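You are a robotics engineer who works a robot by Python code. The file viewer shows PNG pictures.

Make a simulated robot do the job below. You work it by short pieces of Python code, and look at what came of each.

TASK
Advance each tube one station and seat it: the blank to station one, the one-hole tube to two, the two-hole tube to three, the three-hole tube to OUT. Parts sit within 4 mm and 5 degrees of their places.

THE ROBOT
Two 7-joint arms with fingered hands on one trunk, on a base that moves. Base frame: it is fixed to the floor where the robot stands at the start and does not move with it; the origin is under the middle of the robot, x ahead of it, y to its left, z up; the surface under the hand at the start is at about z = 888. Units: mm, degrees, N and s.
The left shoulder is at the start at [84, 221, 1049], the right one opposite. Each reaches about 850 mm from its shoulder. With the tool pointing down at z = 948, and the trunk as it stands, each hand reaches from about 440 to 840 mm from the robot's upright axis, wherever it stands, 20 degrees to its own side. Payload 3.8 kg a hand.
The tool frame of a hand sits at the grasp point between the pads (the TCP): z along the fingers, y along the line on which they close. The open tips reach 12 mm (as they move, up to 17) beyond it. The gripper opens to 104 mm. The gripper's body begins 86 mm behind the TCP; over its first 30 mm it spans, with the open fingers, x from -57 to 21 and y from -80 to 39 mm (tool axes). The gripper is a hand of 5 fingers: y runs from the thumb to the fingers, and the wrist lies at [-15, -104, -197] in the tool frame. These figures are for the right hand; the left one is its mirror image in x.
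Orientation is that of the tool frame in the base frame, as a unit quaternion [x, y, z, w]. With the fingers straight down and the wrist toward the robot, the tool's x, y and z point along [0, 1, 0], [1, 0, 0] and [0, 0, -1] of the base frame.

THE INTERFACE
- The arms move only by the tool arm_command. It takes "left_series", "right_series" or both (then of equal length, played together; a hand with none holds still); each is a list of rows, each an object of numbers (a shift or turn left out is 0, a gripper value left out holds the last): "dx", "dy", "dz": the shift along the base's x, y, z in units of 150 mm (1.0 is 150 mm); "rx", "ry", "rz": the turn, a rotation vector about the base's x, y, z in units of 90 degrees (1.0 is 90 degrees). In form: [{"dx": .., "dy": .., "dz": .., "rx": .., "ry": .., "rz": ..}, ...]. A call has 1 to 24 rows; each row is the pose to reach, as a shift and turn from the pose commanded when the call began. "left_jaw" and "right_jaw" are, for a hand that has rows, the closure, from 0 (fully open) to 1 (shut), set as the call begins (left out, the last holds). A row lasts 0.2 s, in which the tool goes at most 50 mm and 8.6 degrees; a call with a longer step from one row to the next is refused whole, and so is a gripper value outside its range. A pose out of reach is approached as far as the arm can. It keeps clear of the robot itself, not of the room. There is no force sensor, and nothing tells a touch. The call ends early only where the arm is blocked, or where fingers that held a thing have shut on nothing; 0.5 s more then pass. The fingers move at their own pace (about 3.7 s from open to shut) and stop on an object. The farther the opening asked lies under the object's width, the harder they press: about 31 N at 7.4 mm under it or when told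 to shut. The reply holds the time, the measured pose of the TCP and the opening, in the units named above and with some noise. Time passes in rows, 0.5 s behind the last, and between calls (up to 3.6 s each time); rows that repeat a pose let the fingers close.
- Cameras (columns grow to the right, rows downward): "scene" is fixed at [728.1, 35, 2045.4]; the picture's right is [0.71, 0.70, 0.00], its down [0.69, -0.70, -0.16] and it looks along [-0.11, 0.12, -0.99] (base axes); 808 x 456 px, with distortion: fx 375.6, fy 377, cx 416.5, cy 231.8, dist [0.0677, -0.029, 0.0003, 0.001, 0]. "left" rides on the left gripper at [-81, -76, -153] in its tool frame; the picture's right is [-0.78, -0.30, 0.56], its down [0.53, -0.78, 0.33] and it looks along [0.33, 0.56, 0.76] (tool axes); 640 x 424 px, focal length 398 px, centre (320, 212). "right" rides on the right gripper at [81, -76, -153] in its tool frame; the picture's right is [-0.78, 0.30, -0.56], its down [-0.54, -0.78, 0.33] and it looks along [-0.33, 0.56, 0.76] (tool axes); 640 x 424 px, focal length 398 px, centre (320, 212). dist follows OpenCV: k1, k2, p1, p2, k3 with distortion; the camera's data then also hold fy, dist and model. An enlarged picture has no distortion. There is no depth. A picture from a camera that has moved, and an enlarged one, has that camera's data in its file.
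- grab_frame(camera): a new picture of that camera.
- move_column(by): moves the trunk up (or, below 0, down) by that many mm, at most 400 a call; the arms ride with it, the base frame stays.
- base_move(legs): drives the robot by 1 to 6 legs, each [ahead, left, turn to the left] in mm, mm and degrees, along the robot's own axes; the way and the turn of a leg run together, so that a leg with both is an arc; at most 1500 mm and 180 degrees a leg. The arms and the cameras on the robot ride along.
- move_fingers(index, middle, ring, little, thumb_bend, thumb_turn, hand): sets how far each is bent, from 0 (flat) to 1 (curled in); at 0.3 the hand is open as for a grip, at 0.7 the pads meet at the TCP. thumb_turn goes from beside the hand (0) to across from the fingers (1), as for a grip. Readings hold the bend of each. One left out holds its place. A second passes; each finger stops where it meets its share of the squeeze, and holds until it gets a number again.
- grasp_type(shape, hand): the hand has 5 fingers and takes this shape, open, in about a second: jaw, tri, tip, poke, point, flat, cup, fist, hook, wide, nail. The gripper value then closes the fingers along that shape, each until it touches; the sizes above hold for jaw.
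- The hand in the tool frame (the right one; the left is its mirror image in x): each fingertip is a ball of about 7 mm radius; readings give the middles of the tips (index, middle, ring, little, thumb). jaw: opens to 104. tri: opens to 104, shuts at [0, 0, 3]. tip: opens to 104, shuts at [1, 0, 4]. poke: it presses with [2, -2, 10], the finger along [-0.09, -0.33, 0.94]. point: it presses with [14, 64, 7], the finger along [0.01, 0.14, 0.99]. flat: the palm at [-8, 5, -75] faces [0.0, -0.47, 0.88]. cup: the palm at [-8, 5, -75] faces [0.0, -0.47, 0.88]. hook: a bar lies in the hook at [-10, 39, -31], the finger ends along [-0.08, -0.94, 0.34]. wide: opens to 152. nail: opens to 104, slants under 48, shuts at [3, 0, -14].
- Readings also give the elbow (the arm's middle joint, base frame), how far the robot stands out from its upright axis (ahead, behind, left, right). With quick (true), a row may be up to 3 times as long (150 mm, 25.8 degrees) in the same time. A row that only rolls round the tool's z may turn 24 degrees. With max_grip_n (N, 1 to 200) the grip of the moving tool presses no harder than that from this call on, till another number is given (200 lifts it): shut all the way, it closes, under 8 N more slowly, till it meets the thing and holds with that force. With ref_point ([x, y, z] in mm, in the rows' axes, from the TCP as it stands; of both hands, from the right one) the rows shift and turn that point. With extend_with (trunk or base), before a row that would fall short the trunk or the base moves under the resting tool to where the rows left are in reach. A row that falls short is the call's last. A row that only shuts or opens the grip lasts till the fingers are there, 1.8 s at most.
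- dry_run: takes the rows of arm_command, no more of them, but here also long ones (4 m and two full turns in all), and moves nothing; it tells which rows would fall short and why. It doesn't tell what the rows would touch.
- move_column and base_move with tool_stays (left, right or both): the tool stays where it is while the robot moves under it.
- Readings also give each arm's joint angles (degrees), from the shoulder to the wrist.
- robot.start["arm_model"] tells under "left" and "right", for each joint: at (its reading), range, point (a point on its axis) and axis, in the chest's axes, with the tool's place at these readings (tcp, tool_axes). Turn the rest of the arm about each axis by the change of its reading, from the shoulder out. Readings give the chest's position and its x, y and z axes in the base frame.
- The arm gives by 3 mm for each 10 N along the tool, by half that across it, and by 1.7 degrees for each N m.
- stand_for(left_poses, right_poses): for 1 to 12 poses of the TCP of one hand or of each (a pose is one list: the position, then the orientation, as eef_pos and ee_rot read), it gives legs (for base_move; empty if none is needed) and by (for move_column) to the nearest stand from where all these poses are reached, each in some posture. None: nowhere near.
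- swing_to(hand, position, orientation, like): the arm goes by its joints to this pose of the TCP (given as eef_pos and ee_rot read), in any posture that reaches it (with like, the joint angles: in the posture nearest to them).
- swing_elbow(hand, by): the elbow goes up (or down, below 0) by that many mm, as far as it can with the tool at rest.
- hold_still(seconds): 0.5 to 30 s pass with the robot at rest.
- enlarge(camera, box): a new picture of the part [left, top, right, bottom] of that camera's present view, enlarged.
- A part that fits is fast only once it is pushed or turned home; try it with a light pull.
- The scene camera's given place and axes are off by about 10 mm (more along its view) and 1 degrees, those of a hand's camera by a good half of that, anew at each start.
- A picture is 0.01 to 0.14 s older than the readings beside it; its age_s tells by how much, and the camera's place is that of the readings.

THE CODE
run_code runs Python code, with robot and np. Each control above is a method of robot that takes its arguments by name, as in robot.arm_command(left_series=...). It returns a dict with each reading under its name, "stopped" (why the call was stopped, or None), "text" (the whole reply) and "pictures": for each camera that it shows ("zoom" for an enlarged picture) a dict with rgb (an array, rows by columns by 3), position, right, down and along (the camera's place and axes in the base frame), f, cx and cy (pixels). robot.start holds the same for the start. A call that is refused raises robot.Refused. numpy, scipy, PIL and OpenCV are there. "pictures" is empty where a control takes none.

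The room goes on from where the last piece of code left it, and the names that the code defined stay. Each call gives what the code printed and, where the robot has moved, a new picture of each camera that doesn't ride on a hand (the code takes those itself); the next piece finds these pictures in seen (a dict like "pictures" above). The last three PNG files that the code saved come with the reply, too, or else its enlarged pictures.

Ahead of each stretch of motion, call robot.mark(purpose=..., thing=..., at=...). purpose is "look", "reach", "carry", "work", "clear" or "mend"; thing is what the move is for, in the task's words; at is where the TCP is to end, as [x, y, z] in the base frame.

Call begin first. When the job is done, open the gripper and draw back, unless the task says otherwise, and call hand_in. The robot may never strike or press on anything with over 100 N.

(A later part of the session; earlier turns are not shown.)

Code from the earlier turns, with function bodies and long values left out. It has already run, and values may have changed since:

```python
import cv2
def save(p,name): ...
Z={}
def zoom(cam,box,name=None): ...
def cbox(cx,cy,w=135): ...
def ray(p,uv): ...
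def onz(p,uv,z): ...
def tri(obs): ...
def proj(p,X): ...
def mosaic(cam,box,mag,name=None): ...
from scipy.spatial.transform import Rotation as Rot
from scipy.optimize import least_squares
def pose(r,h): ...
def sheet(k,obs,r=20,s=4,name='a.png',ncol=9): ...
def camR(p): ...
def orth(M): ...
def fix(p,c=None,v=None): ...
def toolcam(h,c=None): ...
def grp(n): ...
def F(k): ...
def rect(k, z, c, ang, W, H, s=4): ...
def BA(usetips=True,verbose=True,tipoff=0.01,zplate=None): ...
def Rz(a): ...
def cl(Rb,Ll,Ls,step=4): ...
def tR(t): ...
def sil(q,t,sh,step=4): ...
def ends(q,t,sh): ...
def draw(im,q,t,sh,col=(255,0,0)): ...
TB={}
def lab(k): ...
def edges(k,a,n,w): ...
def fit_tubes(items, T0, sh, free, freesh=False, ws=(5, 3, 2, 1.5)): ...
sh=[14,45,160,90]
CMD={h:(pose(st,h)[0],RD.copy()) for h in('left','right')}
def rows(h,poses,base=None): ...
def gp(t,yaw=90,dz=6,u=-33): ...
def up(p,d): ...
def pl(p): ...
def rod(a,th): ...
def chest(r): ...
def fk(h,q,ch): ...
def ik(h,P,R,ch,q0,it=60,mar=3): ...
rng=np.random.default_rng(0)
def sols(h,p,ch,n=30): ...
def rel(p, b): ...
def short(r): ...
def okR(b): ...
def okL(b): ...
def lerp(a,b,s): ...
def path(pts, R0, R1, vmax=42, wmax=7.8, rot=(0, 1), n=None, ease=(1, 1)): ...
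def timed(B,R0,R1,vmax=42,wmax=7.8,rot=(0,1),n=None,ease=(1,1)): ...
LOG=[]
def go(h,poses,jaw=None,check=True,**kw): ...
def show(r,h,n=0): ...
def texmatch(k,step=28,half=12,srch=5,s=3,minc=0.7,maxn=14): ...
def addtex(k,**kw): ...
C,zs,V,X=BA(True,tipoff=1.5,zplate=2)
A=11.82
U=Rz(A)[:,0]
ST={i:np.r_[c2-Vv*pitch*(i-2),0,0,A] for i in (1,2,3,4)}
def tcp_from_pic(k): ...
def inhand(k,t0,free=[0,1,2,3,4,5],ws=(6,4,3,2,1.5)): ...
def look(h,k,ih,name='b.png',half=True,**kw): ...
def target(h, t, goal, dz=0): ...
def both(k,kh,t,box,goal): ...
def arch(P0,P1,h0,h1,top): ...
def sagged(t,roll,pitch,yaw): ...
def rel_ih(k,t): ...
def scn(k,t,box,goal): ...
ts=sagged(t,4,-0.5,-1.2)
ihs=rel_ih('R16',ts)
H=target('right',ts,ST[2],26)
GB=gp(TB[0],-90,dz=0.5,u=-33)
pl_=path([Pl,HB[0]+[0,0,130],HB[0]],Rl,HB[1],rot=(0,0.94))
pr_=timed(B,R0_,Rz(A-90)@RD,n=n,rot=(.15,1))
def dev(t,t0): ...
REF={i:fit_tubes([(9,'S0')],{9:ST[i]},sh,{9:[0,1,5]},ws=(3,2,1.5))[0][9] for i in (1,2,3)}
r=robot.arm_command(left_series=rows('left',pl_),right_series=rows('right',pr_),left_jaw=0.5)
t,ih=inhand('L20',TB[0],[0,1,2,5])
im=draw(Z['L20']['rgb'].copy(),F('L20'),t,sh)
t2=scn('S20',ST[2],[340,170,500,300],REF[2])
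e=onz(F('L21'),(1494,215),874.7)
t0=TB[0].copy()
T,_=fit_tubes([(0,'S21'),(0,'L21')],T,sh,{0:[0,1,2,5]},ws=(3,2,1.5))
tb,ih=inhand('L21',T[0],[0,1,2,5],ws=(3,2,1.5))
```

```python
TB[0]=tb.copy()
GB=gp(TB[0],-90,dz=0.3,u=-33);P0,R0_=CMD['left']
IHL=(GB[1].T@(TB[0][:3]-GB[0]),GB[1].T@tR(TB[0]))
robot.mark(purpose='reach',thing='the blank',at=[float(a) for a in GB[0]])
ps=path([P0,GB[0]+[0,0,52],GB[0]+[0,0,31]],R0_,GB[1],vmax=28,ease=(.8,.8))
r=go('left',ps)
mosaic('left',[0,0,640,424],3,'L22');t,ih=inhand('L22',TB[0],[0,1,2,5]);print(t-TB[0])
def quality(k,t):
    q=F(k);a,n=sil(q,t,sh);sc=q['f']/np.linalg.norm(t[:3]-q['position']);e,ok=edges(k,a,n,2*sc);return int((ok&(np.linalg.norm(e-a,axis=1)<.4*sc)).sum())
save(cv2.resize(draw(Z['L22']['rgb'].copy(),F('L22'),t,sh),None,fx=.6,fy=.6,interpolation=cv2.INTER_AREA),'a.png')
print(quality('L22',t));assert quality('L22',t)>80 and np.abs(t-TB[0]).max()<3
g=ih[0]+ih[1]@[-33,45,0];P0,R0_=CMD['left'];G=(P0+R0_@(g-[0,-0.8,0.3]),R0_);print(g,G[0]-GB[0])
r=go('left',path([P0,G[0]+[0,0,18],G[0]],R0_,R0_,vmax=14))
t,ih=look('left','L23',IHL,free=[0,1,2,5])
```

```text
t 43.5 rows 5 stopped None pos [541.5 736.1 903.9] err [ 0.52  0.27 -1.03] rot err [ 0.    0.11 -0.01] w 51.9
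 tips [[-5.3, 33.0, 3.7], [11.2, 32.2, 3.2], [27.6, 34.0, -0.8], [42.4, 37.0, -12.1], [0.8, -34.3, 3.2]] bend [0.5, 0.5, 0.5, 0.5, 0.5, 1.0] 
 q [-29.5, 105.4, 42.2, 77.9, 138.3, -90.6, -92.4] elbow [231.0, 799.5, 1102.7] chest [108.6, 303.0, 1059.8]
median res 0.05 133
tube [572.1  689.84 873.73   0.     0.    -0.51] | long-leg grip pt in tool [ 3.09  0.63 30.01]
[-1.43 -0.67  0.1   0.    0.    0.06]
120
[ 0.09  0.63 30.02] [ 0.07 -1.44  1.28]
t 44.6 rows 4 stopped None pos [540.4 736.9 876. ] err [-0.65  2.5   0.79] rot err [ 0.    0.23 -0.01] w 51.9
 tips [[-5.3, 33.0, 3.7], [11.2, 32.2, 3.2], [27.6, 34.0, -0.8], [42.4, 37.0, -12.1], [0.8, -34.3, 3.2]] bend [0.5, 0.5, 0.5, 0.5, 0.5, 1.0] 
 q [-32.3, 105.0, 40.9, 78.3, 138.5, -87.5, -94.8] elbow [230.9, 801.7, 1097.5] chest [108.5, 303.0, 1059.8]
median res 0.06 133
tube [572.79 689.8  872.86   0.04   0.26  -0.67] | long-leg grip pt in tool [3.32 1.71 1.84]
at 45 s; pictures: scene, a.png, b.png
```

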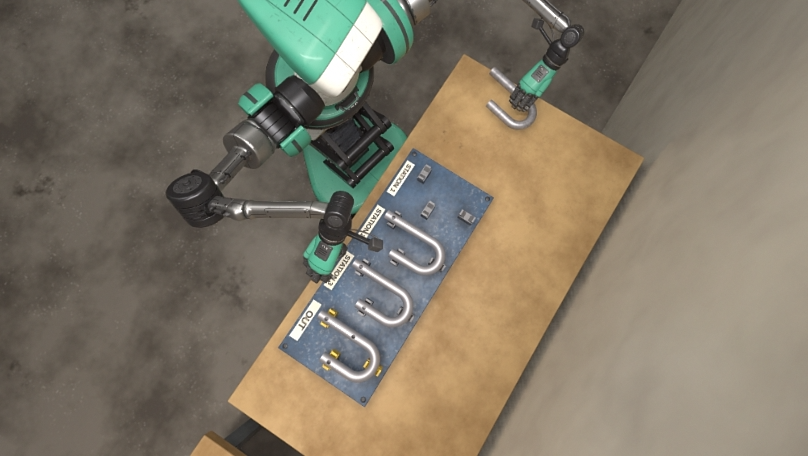

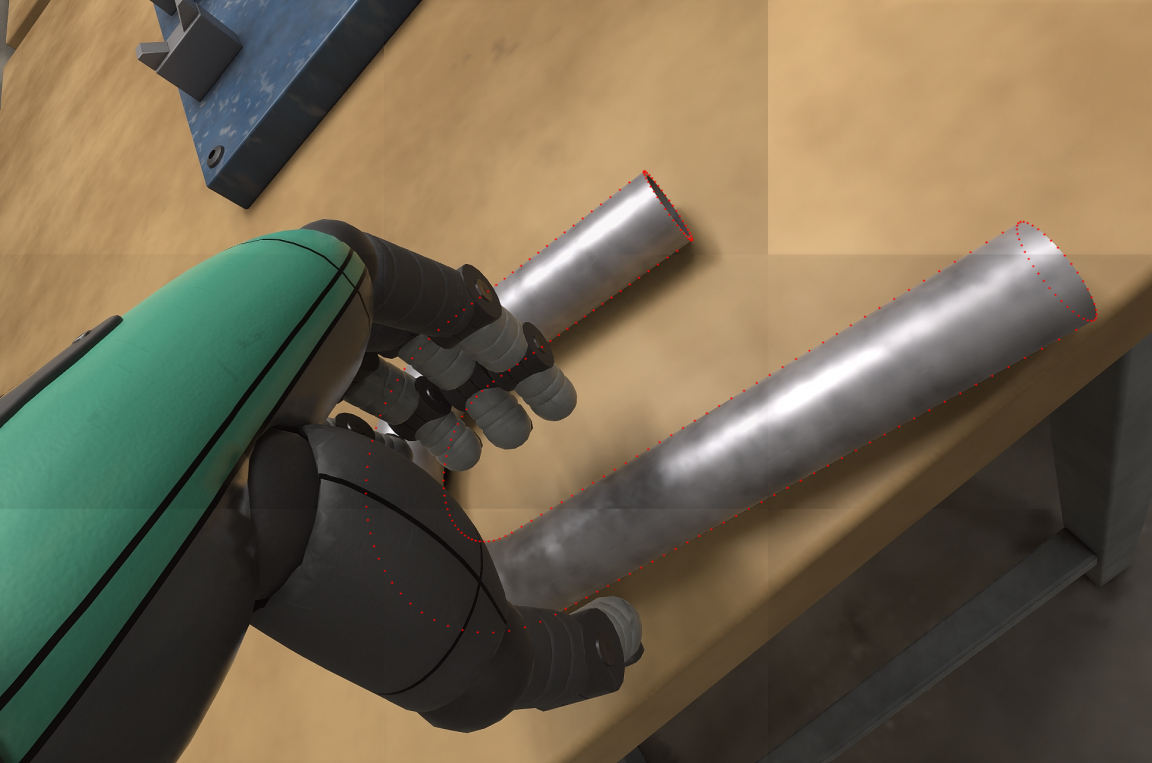

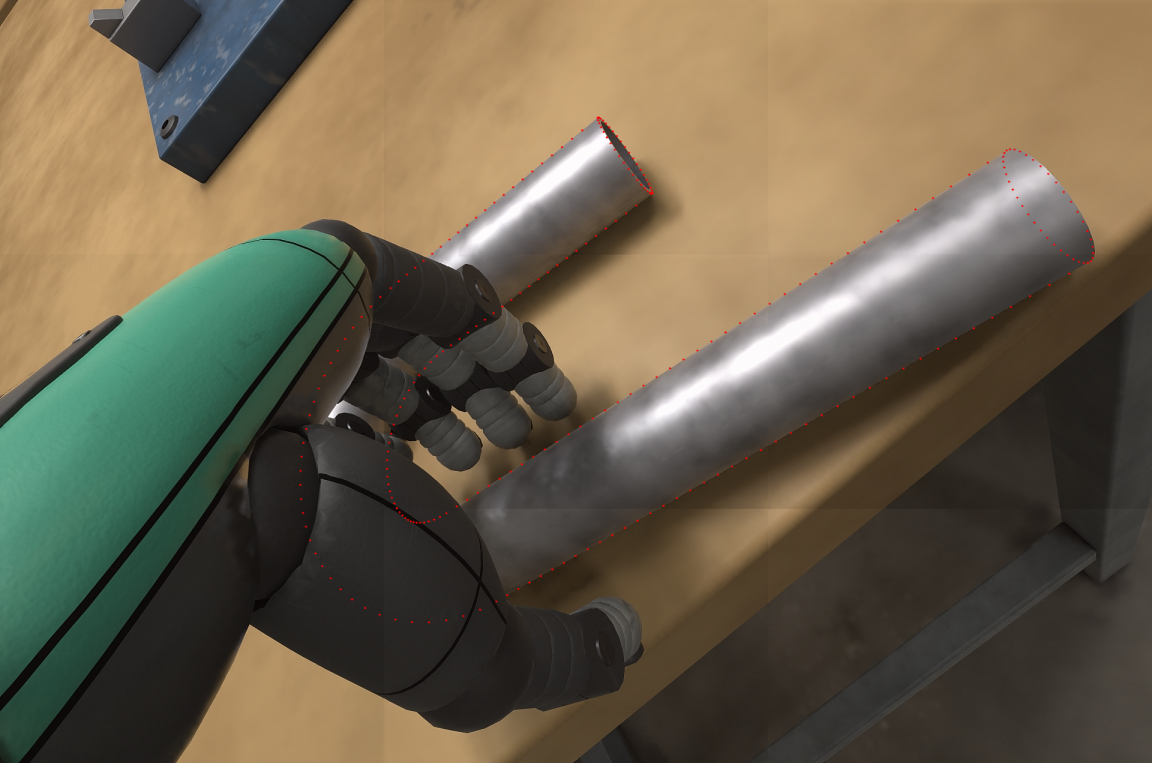

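```python
P0,R0_=CMD['left'];G=(P0+R0_@[0,1.8,1.2],R0_)
r=go('left',[G]*7,jaw=1.0,check=False)
t,ih=look('left','L24',ih,name='a.png')
assert 15<r['left_gripper_width']<29 and quality('L24',t)>70 and np.abs(t-TB[0]).max()<5
ts=sagged(t,4,0,1.5);ihs=rel_ih('L24',ts)
H=target('left',ts,ST[1],28)
robot.mark(purpose='carry',thing='the blank',at=[float(a) for a in H[0]-[0,0,28]])
P0=CMD['left'][0];M=P0+[2,-12,62]
lift=path([P0,P0+[0,0,40],M],R0_,R0_,vmax=22,ease=(1,.6))
from scipy.special import comb
def bez(pts,n=300):
    pts=np.array(pts,float);m=len(pts)-1;s=np.linspace(0,1,n);return sum(comb(m,i)*(s**i*(1-s)**(m-i))[:,None]*pts[i] for i in range(m+1))
rest=timed(bez([M,M+[4,-40,75],H[0]+[-5,25,55],H[0]]),R0_,H[1],vmax=42,rot=(0,.85))
tx=robot.dry_run(left_series=rows('left',lift+rest+[up(H,-30),up(H,40)]))['text'];print(len(lift),len(rest),tx)
r=go('left',lift)
t,ih=look('left','L25',ihs,ws=(9,6,4,3,2,1.5));print(quality('L25',t))
```

```text
t 46.5 rows 7 stopped None pos [540.4 735.5 874. ] err [-0.63  2.9  -0.01] rot err [-0.11  0.12 -0.12] w 22.5
 tips [[-5.9, 17.3, 4.3], [10.9, 16.4, 3.3], [28.5, 17.7, 0.2], [43.3, 15.6, -12.1], [-0.4, -18.9, 2.8]] bend [0.63, 0.63, 0.62, 0.66, 0.6, 1.0] 
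 q [-32.2, 104.8, 40.9, 78.9, 138.3, -87.2, -94.7] elbow [227.1, 804.2, 1097.9] chest [108.5, 303.3, 1059.8]
median res 0.03 123
tube [566.12 691.47 874.86  -0.1   -0.21   0.58] | long-leg grip pt in tool [-3.93 -0.93  0.15]
Traceback (most recent call last):
  File "code38", line 4, in <module>
    assert 15<r['left_gripper_width']<29 and quality('L24',t)>70 and np.abs(t-TB[0]).max()<5
           ^^^^^^^^^^^^^^^^^^^^^^^^^^^^^^^^^^^^^^^^^^^^^^^^^^^^^^^^^^^^^^^^^^^^^^^^^^^^^^^^^
AssertionError
at 47 s; pictures: scene, a.png
```

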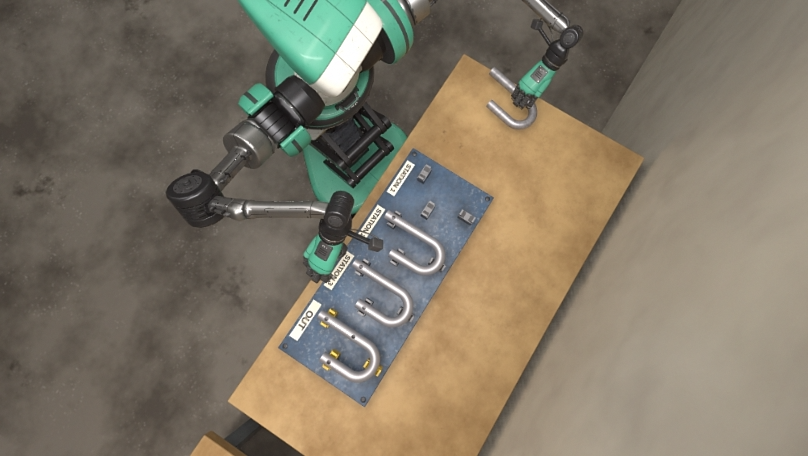

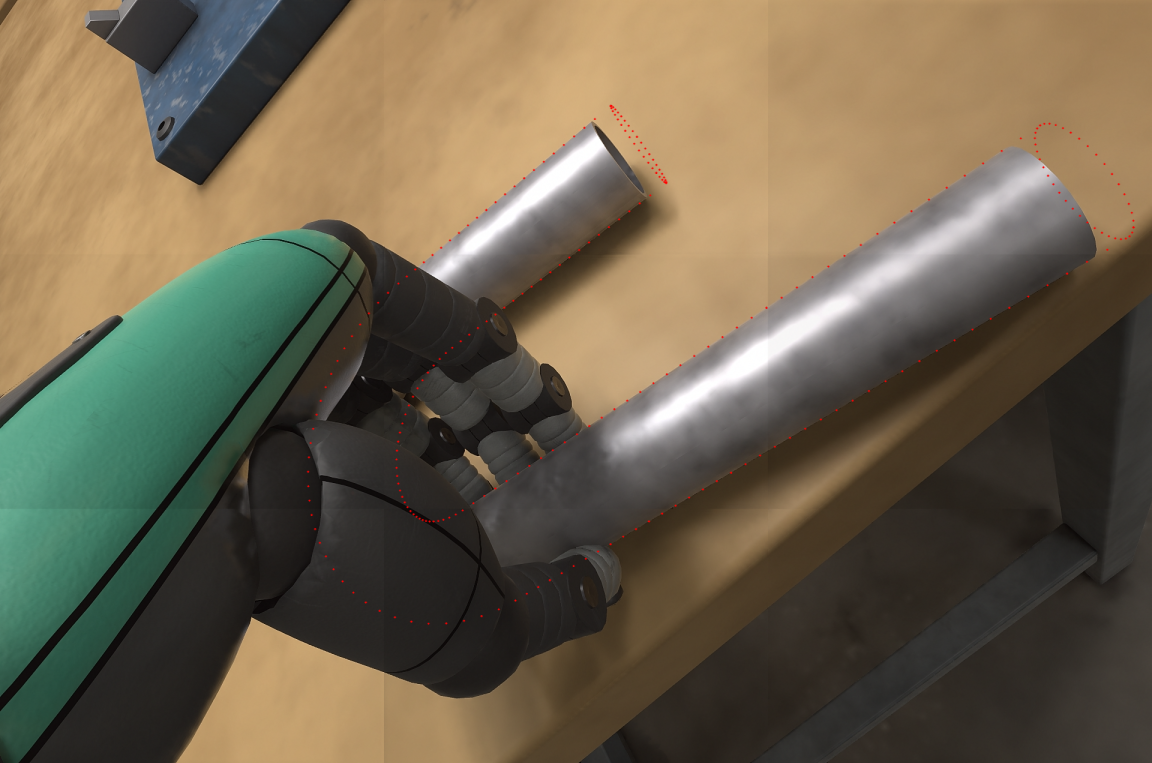

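```python
sil0=sil
def sil(q,t,sh,step=4):
    a,n=sil0(q,t,sh,step);r_,Rb,Ll,Ls=sh;R=tR(t);ax=-R[:,0];aa=[a];nn=[n]
    for L,y in ((Ll,Rb),(Ls,-Rb)):
        c=t[:3]+R@[-L,y,0];d=c-q['position'];sg=1 if d@ax<0 else -1;d=d-(d@ax)*ax;d*=sg/np.linalg.norm(d);e=np.cross(ax,d)
        ph=np.radians(np.linspace(-60,60,9))[:,None];S=c+r_*(np.cos(ph)*d+np.sin(ph)*e);Tn=-np.sin(ph)*d+np.cos(ph)*e
        p=proj(q,S);tt=proj(q,S+Tn)-p;tt/=np.linalg.norm(tt,axis=1)[:,None];m=np.stack([-tt[:,1],tt[:,0]],1);m*=np.sign((m*(proj(q,S+ax)-p)).sum(1))[:,None];aa.append(p);nn.append(m)
    return np.vstack(aa),np.vstack(nn)
t0=t.copy();t0[0]=573
t,ih=inhand('L24',t0,ws=(3,2,1.5));print(quality('L24',t))
save(cv2.resize(draw(Z['L24']['rgb'].copy(),F('L24'),t,sh),None,fx=.6,fy=.6,interpolation=cv2.INTER_AREA),'a.png')
assert quality('L24',t)>70 and np.abs(t-TB[0]).max()<4
ts=sagged(t,4,0,1.0);ihs=rel_ih('L24',ts)
H=target('left',ts,ST[1],28)
robot.mark(purpose='carry',thing='the blank',at=[float(a) for a in H[0]-[0,0,28]])
P0,R0_=CMD['left'];M=P0+[2,-12,50]
lift=path([P0,P0+[0,0,32],M],R0_,R0_,vmax=20,ease=(1.2,.6))
from scipy.special import comb
def bez(pts,n=300):
    pts=np.array(pts,float);m=len(pts)-1;s=np.linspace(0,1,n);return sum(comb(m,i)*(s**i*(1-s)**(m-i))[:,None]*pts[i] for i in range(m+1))
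rest=timed(bez([M,M+[4,-40,90],H[0]+[-5,25,55],H[0]]),R0_,H[1],vmax=42,rot=(0,.85))
tx=robot.dry_run(left_series=rows('left',lift+rest+[up(H,-30),up(H,40)]))['text'];print(len(lift),len(rest),tx)
r=go('left',lift)
t,ih=look('left','L25',ihs,ws=(9,6,4,3,2,1.5));print(quality('L25',t))
```

```text
median res 0.06 130
tube [573.26 691.79 875.18   0.    -0.32   0.68] | long-leg grip pt in tool [ 3.12 -1.27 -0.2 ]
119
5 13 every row is in reach
left fingertips at the last pose, as now bent (base frame): [[604.0, 319.0, 997.0], [621.0, 322.0, 998.0], [638.0, 325.0, 1001.0], [652.0, 330.0, 1013.0], [604.0, 355.0, 997.0]]
t 48.0 rows 5 stopped None pos [542.4 722.2 925.5] err [-0.63  1.6   1.49] rot err [ 0.23  0.23 -0.12] w 18.0
 tips [[-5.7, 16.4, 4.3], [10.0, 16.8, 3.7], [27.0, 15.1, -0.1], [42.0, 12.1, -12.3], [-2.1, -16.8, 2.3]] bend [0.62, 0.63, 0.63, 0.68, 0.6, 1.0] 
 q [-27.4, 106.4, 42.7, 79.3, 138.8, -91.2, -89.2] elbow [229.8, 801.0, 1107.6] chest [108.8, 303.3, 1059.7]
median res 0.15 127
tube [576.46 677.91 918.37   1.9    2.81   2.42] | long-leg grip pt in tool [1.94 1.72 3.85]
94
at 48 s; pictures: scene, a.png, b.png
```

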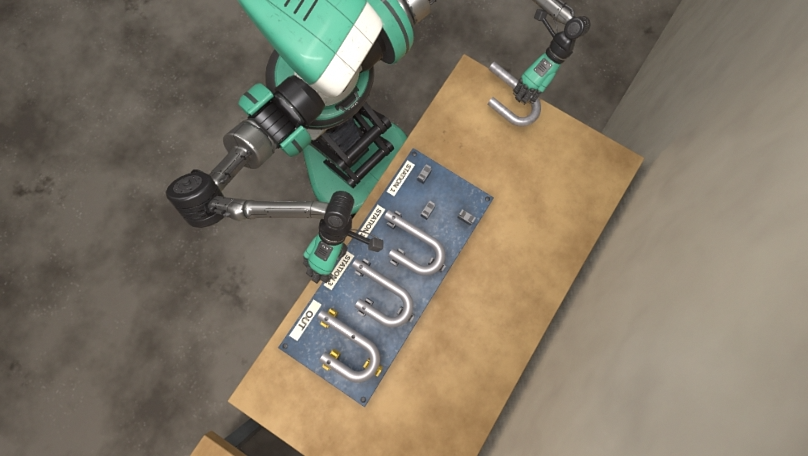

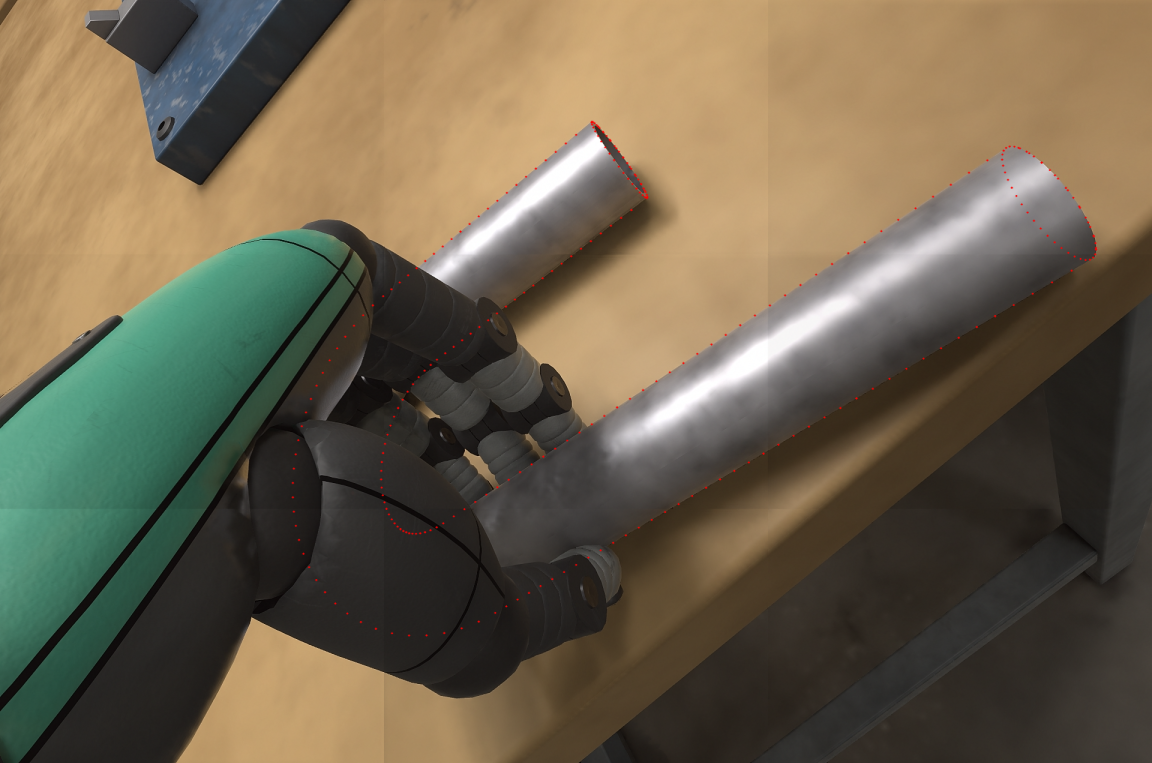

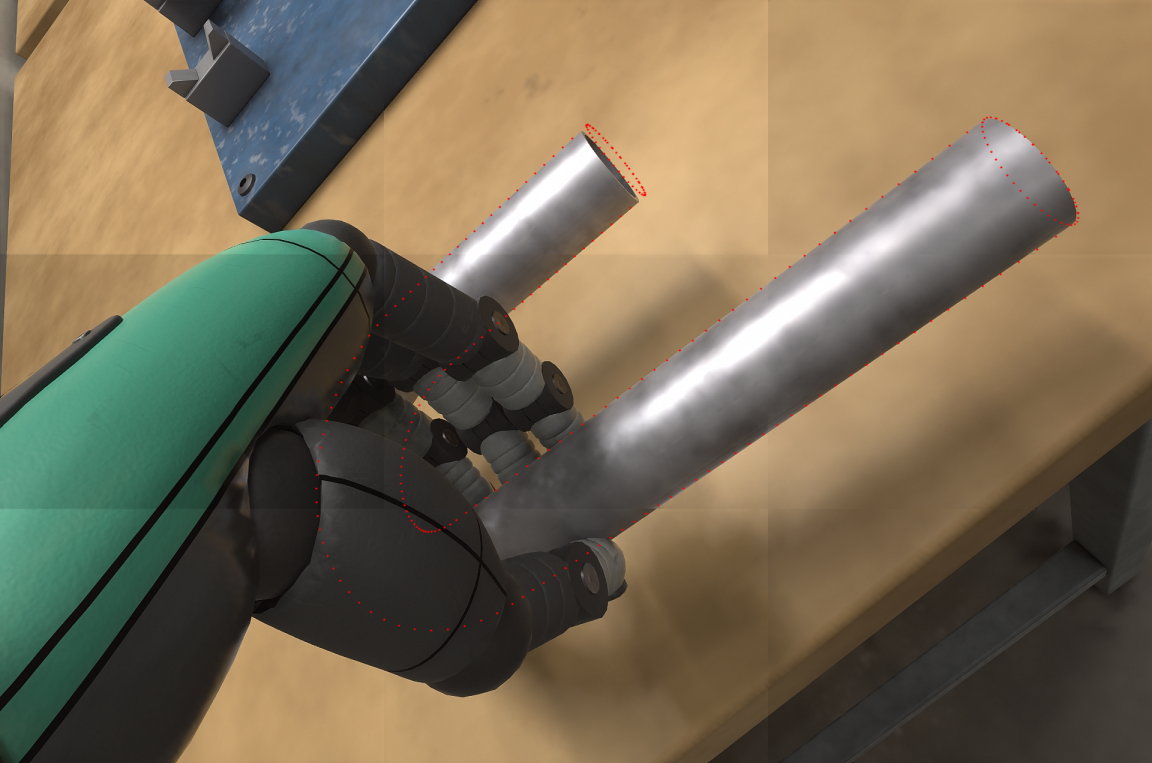

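```python
import io,contextlib
def best(k,t0,n=14):
    out=[]
    for i in range(n):
        s=sagged(t0,*(rng.normal(size=3)*[1.5,1.2,1.5]*(i>0)))
        with contextlib.redirect_stdout(io.StringIO()):T,_=fit_tubes([(9,k)],{9:s},sh,{9:[0,1,2,3,4,5]},ws=(4,3,2,1.5,1))
        out.append((quality(k,T[9]),T[9]))
    out.sort(key=lambda o:-o[0]);[print(o) for o in out[:3]];t=out[0][1];ih=rel_ih(k,t);print('grip',ih[0]+ih[1]@[-30,45,0])
    save(cv2.resize(draw(Z[k]['rgb'].copy(),F(k),t,sh),None,fx=.6,fy=.6,interpolation=cv2.INTER_AREA),'b.png');return t,ih
def pred(k,ih):
    P,R=tcp_from_pic(k);return np.r_[P+R@ih[0],Rot.from_matrix(R@ih[1]).as_euler('xyz',degrees=True)]
t,ih=best('L25',sagged(pred('L25',ihs),0,1,1))
assert quality('L25',t)>100
H=target('left',t,ST[1],28);M,R0_=CMD['left']
rest=timed(bez([M,M+[4,-40,90],H[0]+[-5,25,55],H[0]]),R0_,H[1],vmax=42,rot=(0,.85));print(np.array([p[0] for p in rest]).round(0).tolist())
tx=robot.dry_run(left_series=rows('left',rest+[up(H,-30),up(H,40)]))['text'];assert 'every' in tx,tx
r=go('left',rest)
mosaic('left',[0,0,640,424],3,'L26');t,ih=best('L26',pred('L26',ih))
t2=scn('S26',t,[370,120,530,250],ST[1])
```

```text
(111, array([577.7 , 681.22, 922.84,   2.64,   0.39,   3.98]))
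(111, array([577.69, 681.22, 922.84,   2.63,   0.38,   3.99]))
(111, array([577.71, 681.26, 922.92,   2.64,   0.34,   4.  ]))
grip [ 1.88 -0.7   0.08]
[[544.0, 714.0, 934.0], [547.0, 695.0, 953.0], [552.0, 660.0, 971.0], [558.0, 623.0, 982.0], [565.0, 584.0, 990.0], [571.0, 546.0, 995.0], [578.0, 507.0, 997.0], [585.0, 468.0, 997.0], [592.0, 429.0, 994.0], [598.0, 391.0, 988.0], [604.0, 358.0, 978.0], [607.0, 341.0, 966.0], [608.0, 337.0, 960.0]]
t 51.1 rows 13 stopped None pos [606.9 337.7 959.2] err [-1.21  1.01 -0.54] rot err [-0.31  0.04 -0.4 ] w 16.7
 tips [[-9.3, 18.2, 4.6], [10.0, 16.8, 3.7], [28.1, 14.4, -0.2], [42.1, 10.2, -12.2], [-2.0, -18.1, 2.7]] bend [0.61, 0.62, 0.66, 0.69, 0.61, 1.0] 
 q [-44.8, 142.8, 66.9, 91.3, 139.7, -54.4, -44.2] elbow [368.7, 679.5, 1162.9] chest [110.3, 303.5, 1060.0]
(26, array([646.58, 297.47, 960.15,   0.31,  -4.23,  12.6 ]))
(24, array([645.54, 298.09, 961.22,   0.31,  -5.45,  13.38]))
(24, array([648.15, 303.57, 960.33,   7.22,   4.28,  10.6 ]))
grip [-0.4   3.27  1.13]
median res 0.34 64
scene [645.82 297.57 960.15   0.31  -4.23  13.99] off [-2.01 -4.83 27.44  0.31 -4.23  2.17]
at 51 s; pictures: scene, b.png, a.png
```

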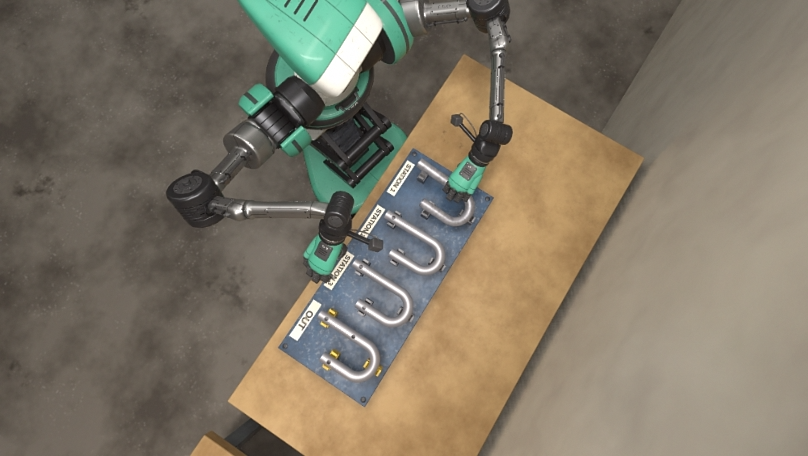

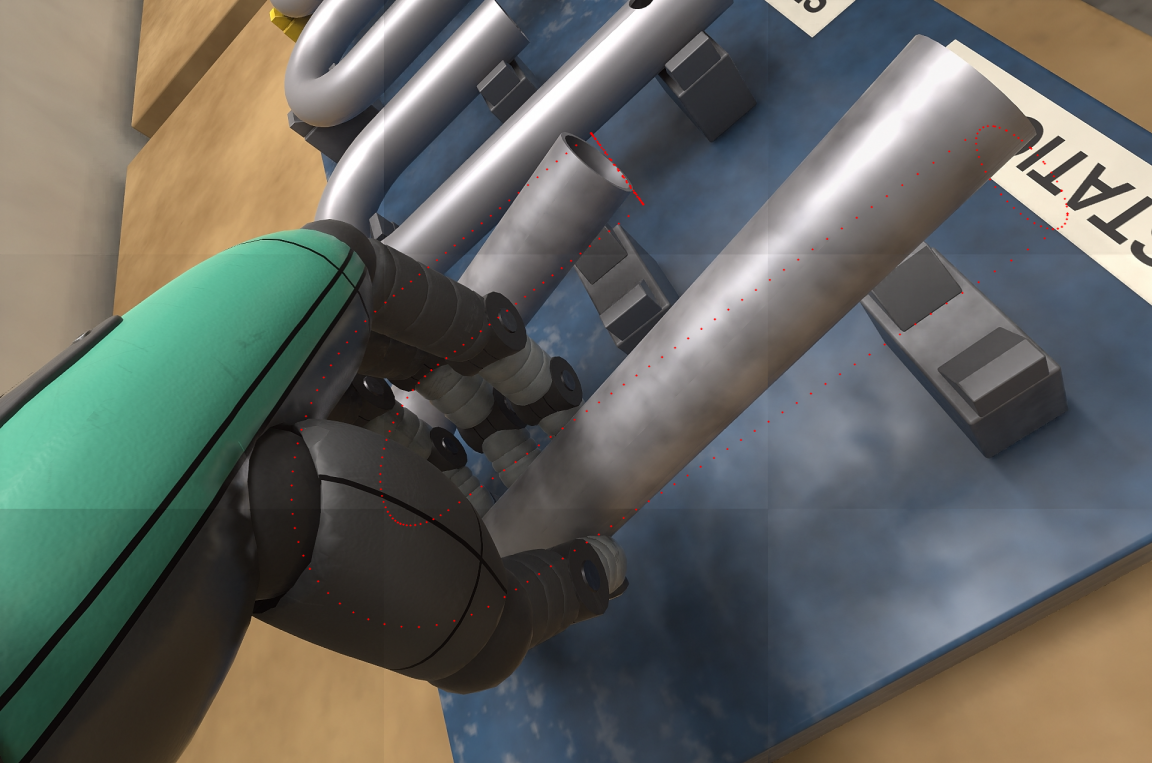

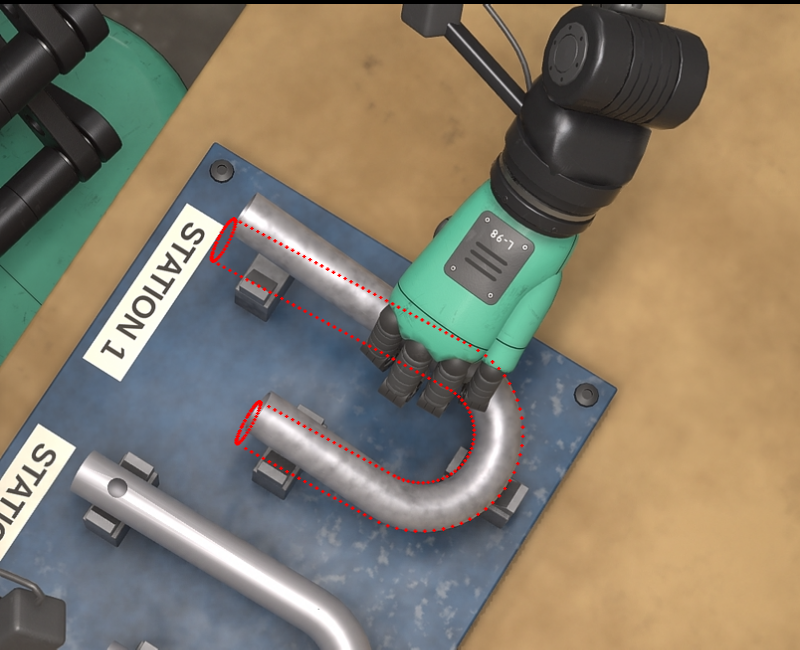

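```python
def initfit(obs,t0):
    def res(x): return np.concatenate([(proj(F(k),x[:3]+tR(x)@np.array(p))[0]-uv) for k,p,uv in obs]+[(x[:3]+tR(x)@[-32,45,0]-CMD['left'][0])*2])
    s=least_squares(res,t0);return s.x,s.fun
t0,e=initfit([('L26',[-160,45,0],np.array([977,85])/.6),('L26',[-90,-45,0],np.array([598,162])/.6),('S26',[-160,45,0],(247,212)),('S26',[-90,-45,0],(262,413))],ST[1]+[0,0,28,0,0,0]);print(t0,e)
t,ih=best('L26',t0)
mosaic('left',[0,0,640,424],3,'L27');t,ih=best('L27',t)
t2=scn('S27',t,[370,120,530,250],ST[1])
for p in ([45,0,0],[-63,-45,0],[-133,45,0]):print(t2[:3]+tR(t2)@p-ST[1][:3]-tR(ST[1])@p)
```

```text
[647.14 301.88 947.79   5.99  13.53  12.4 ] [-1.11  0.71  0.11 -0.65 -3.41  0.37 -4.52 -2.76  0.22  4.92  0.21]
(114, array([647.09, 301.14, 946.29,   5.38,  13.79,  12.69]))
(114, array([647.08, 301.11, 946.27,   5.37,  13.8 ,  12.68]))
(114, array([647.09, 301.14, 946.28,   5.38,  13.79,  12.7 ]))
grip [ 2.3  -0.26  1.62]
(115, array([647.08, 301.15, 946.3 ,   5.39,  13.81,  12.68]))
(114, array([647.08, 301.15, 946.3 ,   5.39,  13.8 ,  12.68]))
(114, array([647.09, 301.12, 946.28,   5.38,  13.8 ,  12.68]))
grip [ 2.31 -0.29  1.6 ]
median res 0.26 176
scene [646.54 302.36 946.3    5.39  13.81  12.44] off [-1.29 -0.04 13.59  5.39 13.81  0.62]
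[-2.66  0.15  2.85]
[ 0.08 -0.23 24.53]
[ 3.32 -0.69 49.45]
at 51 s; pictures: b.png, a.png
```

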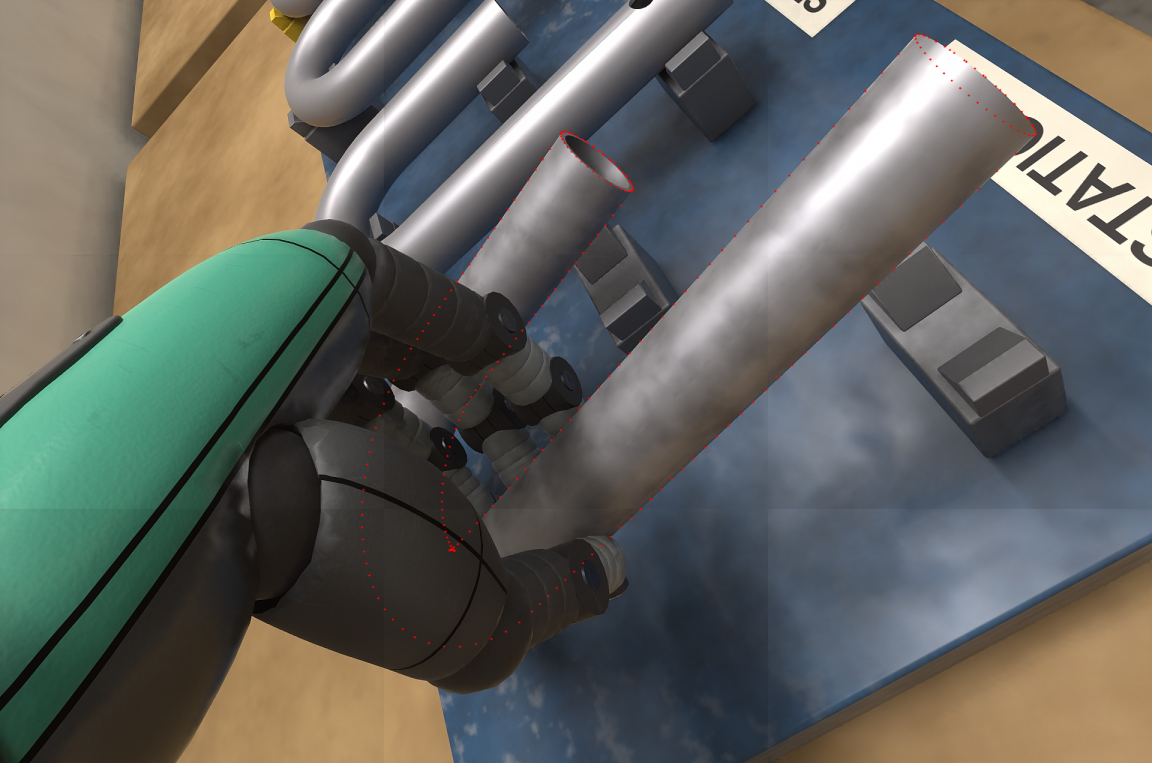

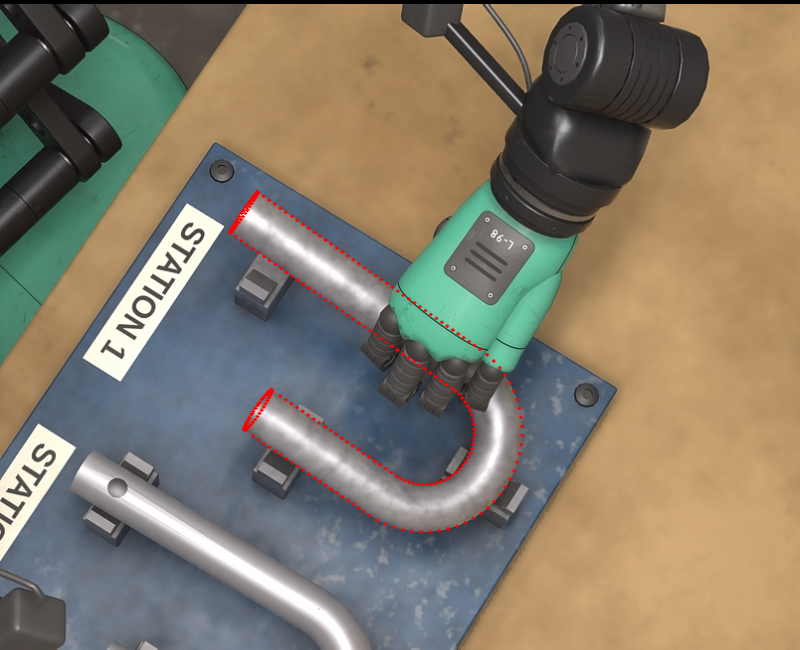

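```python
tm=(t+t2*2)/3
G=target('left',tm,ST[1],-0.8);P0,R0_=CMD['left'];print(G[0]-P0)
ps=[lerp(CMD['left'],G,s) for s in (.12,.33,.56,.77,.92,1)]
r=go('left',ps)
mosaic('left',[0,0,640,424],3,'L28');t,ih=best('L28',pred('L28',ih))
t2=scn('S28',t,[370,120,530,250],ST[1])
for p in ([45,0,0],[-63,-45,0],[-133,45,0]):print(Rz(-A)@(t2[:3]+tR(t2)@p-ST[1][:3]-tR(ST[1])@p))
```

```text
[ -0.83   0.79 -25.98]
t 52.8 rows 6 stopped None pos [606.5 338.4 935.2] err [-0.78  0.92  1.44] rot err [ 0.06 -0.09  0.02] w 16.8
 tips [[-13.1, 14.3, 3.9], [11.5, 16.4, 3.1], [27.2, 13.1, -1.2], [42.1, 10.2, -12.2], [-1.5, -19.5, 2.8]] bend [0.62, 0.64, 0.67, 0.69, 0.6, 1.0] 
 q [-41.8, 135.9, 61.9, 106.2, 126.9, -36.3, -42.6] elbow [345.8, 708.5, 1163.4] chest [110.4, 303.4, 1059.9]
(107, array([647.57, 303.15, 934.72,  -0.06,   0.99,  10.2 ]))
(107, array([647.57, 303.14, 934.7 ,  -0.07,   1.  ,  10.19]))
(107, array([647.57, 303.12, 934.69,  -0.07,   0.99,  10.2 ]))
grip [ 3.49 -2.02  1.39]
median res 0.02 167
scene [647.51 303.2  934.72  -0.06   0.99  10.09] off [-0.32  0.79  2.02 -0.06  0.99 -1.73]
[-0.18 -0.52  1.24]
[-1.47  2.76  3.15]
[1.29 4.83 4.26]
at 53 s; pictures: scene, b.png, a.png
```

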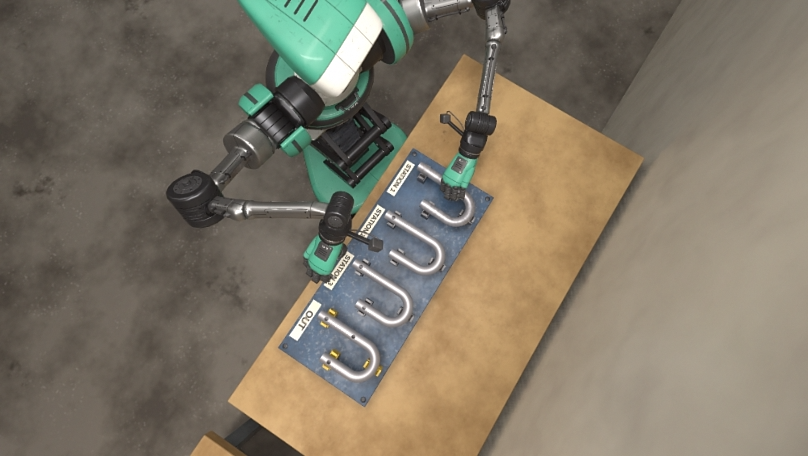

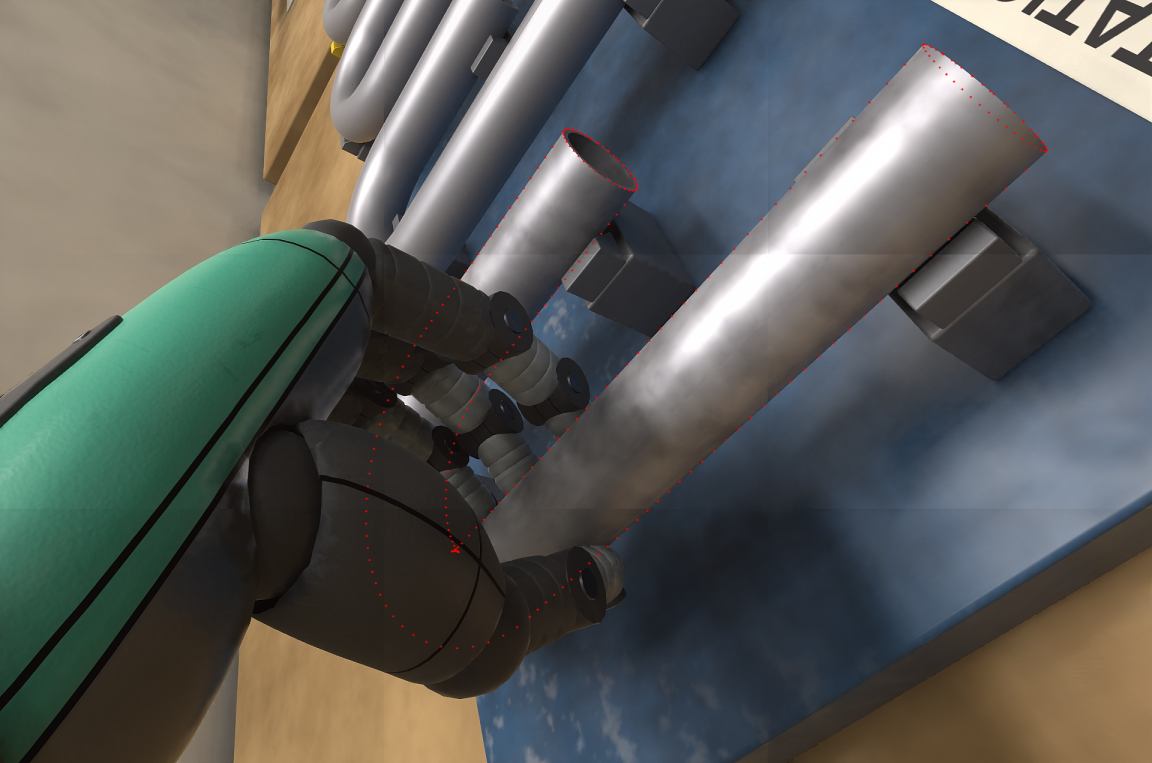

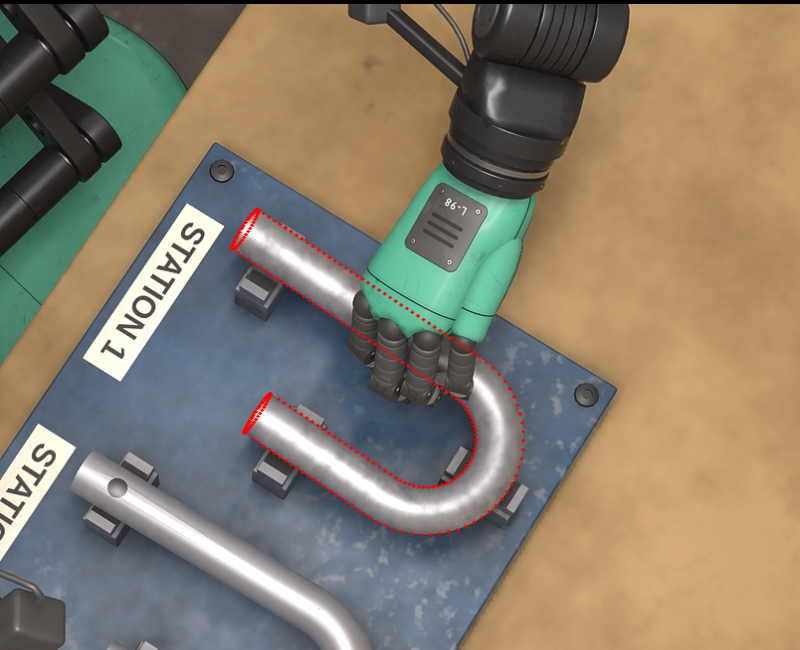

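```python
G=target('left',t2,ST[1],-0.3);print(G[0]-CMD['left'][0])
r=go('left',[lerp(CMD['left'],G,.6),G])
mosaic('left',[0,0,640,424],3,'L29');t,ih=best('L29',pred('L29',ih))
t2=scn('S29',t,[370,120,530,250],ST[1])
for p in ([45,0,0],[-63,-45,0],[-133,45,0]):print(Rz(-A)@(t2[:3]+tR(t2)@p-ST[1][:3]-tR(ST[1])@p))
```

```text
[-0.68 -2.01 -2.85]
t 53.7 rows 2 stopped None pos [604.7 337.6 932.8] err [-1.9   2.13  1.89] rot err [ 0.01  0.03 -0.24] w 17.6
 tips [[-0.9, 16.5, 4.0], [9.6, 16.5, 3.7], [26.6, 11.8, -1.1], [42.1, 10.2, -12.2], [0.5, -20.2, 3.4]] bend [0.63, 0.64, 0.67, 0.69, 0.6, 1.0] 
 q [-40.2, 136.4, 59.9, 107.9, 124.3, -33.8, -39.0] elbow [341.8, 710.1, 1165.9] chest [109.8, 303.9, 1060.0]
(108, array([649.39, 303.39, 933.79,  -1.08,  -0.06,  13.12]))
(107, array([649.38, 303.41, 933.8 ,  -1.09,  -0.04,  13.12]))
(103, array([648.84, 301.23, 932.02,  -1.39,   0.98,  12.1 ]))
grip [ 5.3  -2.2   1.14]
median res 0.04 173
scene [649.89 304.82 933.79  -1.08  -0.06  12.97] off [ 2.06  2.41  1.09 -1.08 -0.06  1.15]
[2.5  2.84 1.13]
[3.42 0.69 1.87]
[ 1.63 -0.75  0.11]
at 54 s; pictures: scene, b.png, a.png
```

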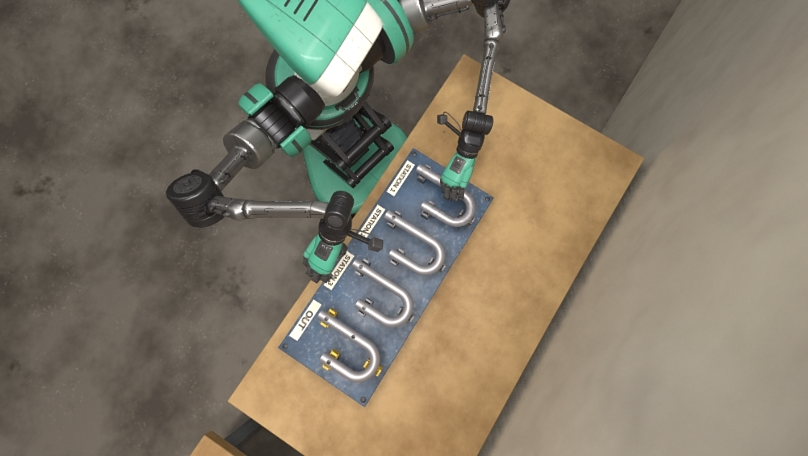

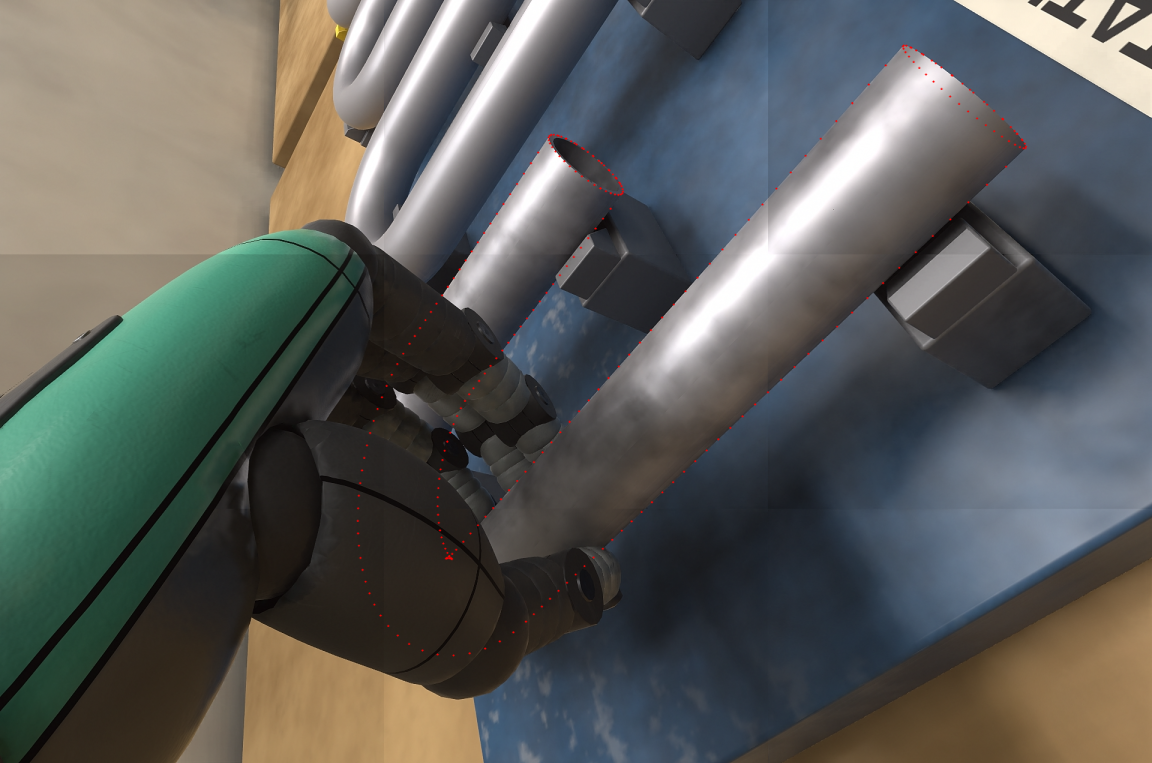

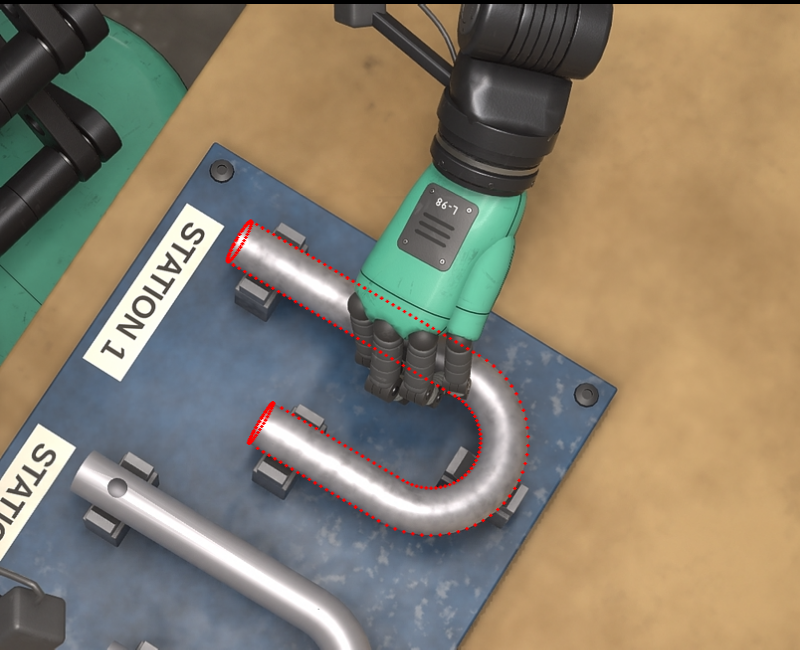

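```python
tt=t2.copy();tt[3:5]*=0.5;tt[2]=ST[1][2]+0.3
G=target('left',tt,ST[1],0);print(G[0]-CMD['left'][0])
r=go('left',[G])
mosaic('left',[0,0,640,424],3,'L30');t,ih=best('L30',pred('L30',ih))
t2=scn('S30',t,[370,120,530,250],ST[1])
for p in ([45,0,0],[-63,-45,0],[-133,45,0]):print(Rz(-A)@(t2[:3]+tR(t2)@p-ST[1][:3]-tR(ST[1])@p))
```

```text
[-1.44 -1.53  0.09]
t 54.2 rows 1 stopped None pos [605.5 335.9 931.8] err [0.34 1.96 0.8 ] rot err [-0.01  0.09 -0.3 ] w 17.9
 tips [[-1.2, 16.0, 2.9], [10.8, 16.2, 3.4], [26.6, 11.8, -1.1], [42.1, 10.2, -12.2], [0.5, -20.2, 3.4]] bend [0.63, 0.64, 0.68, 0.69, 0.61, 1.0] 
 q [-40.8, 136.8, 60.7, 107.1, 125.3, -35.1, -40.6] elbow [347.0, 707.1, 1164.7] chest [110.1, 303.8, 1060.0]
(112, array([649.51, 301.97, 933.11,  -0.62,   0.09,  12.51]))
(112, array([649.52, 301.94, 933.1 ,  -0.64,   0.07,  12.52]))
(112, array([649.5 , 301.93, 933.09,  -0.64,   0.09,  12.5 ]))
grip [ 5.58 -2.4   1.02]
median res 0.02 170
scene [649.18 302.68 933.11  -0.62   0.09  12.35] off [ 1.35  0.28  0.4  -0.62  0.09  0.53]
[1.38 0.41 0.33]
[ 1.8  -0.59  0.98]
[ 0.97 -1.25  0.12]
at 54 s; pictures: scene, b.png, a.png
```

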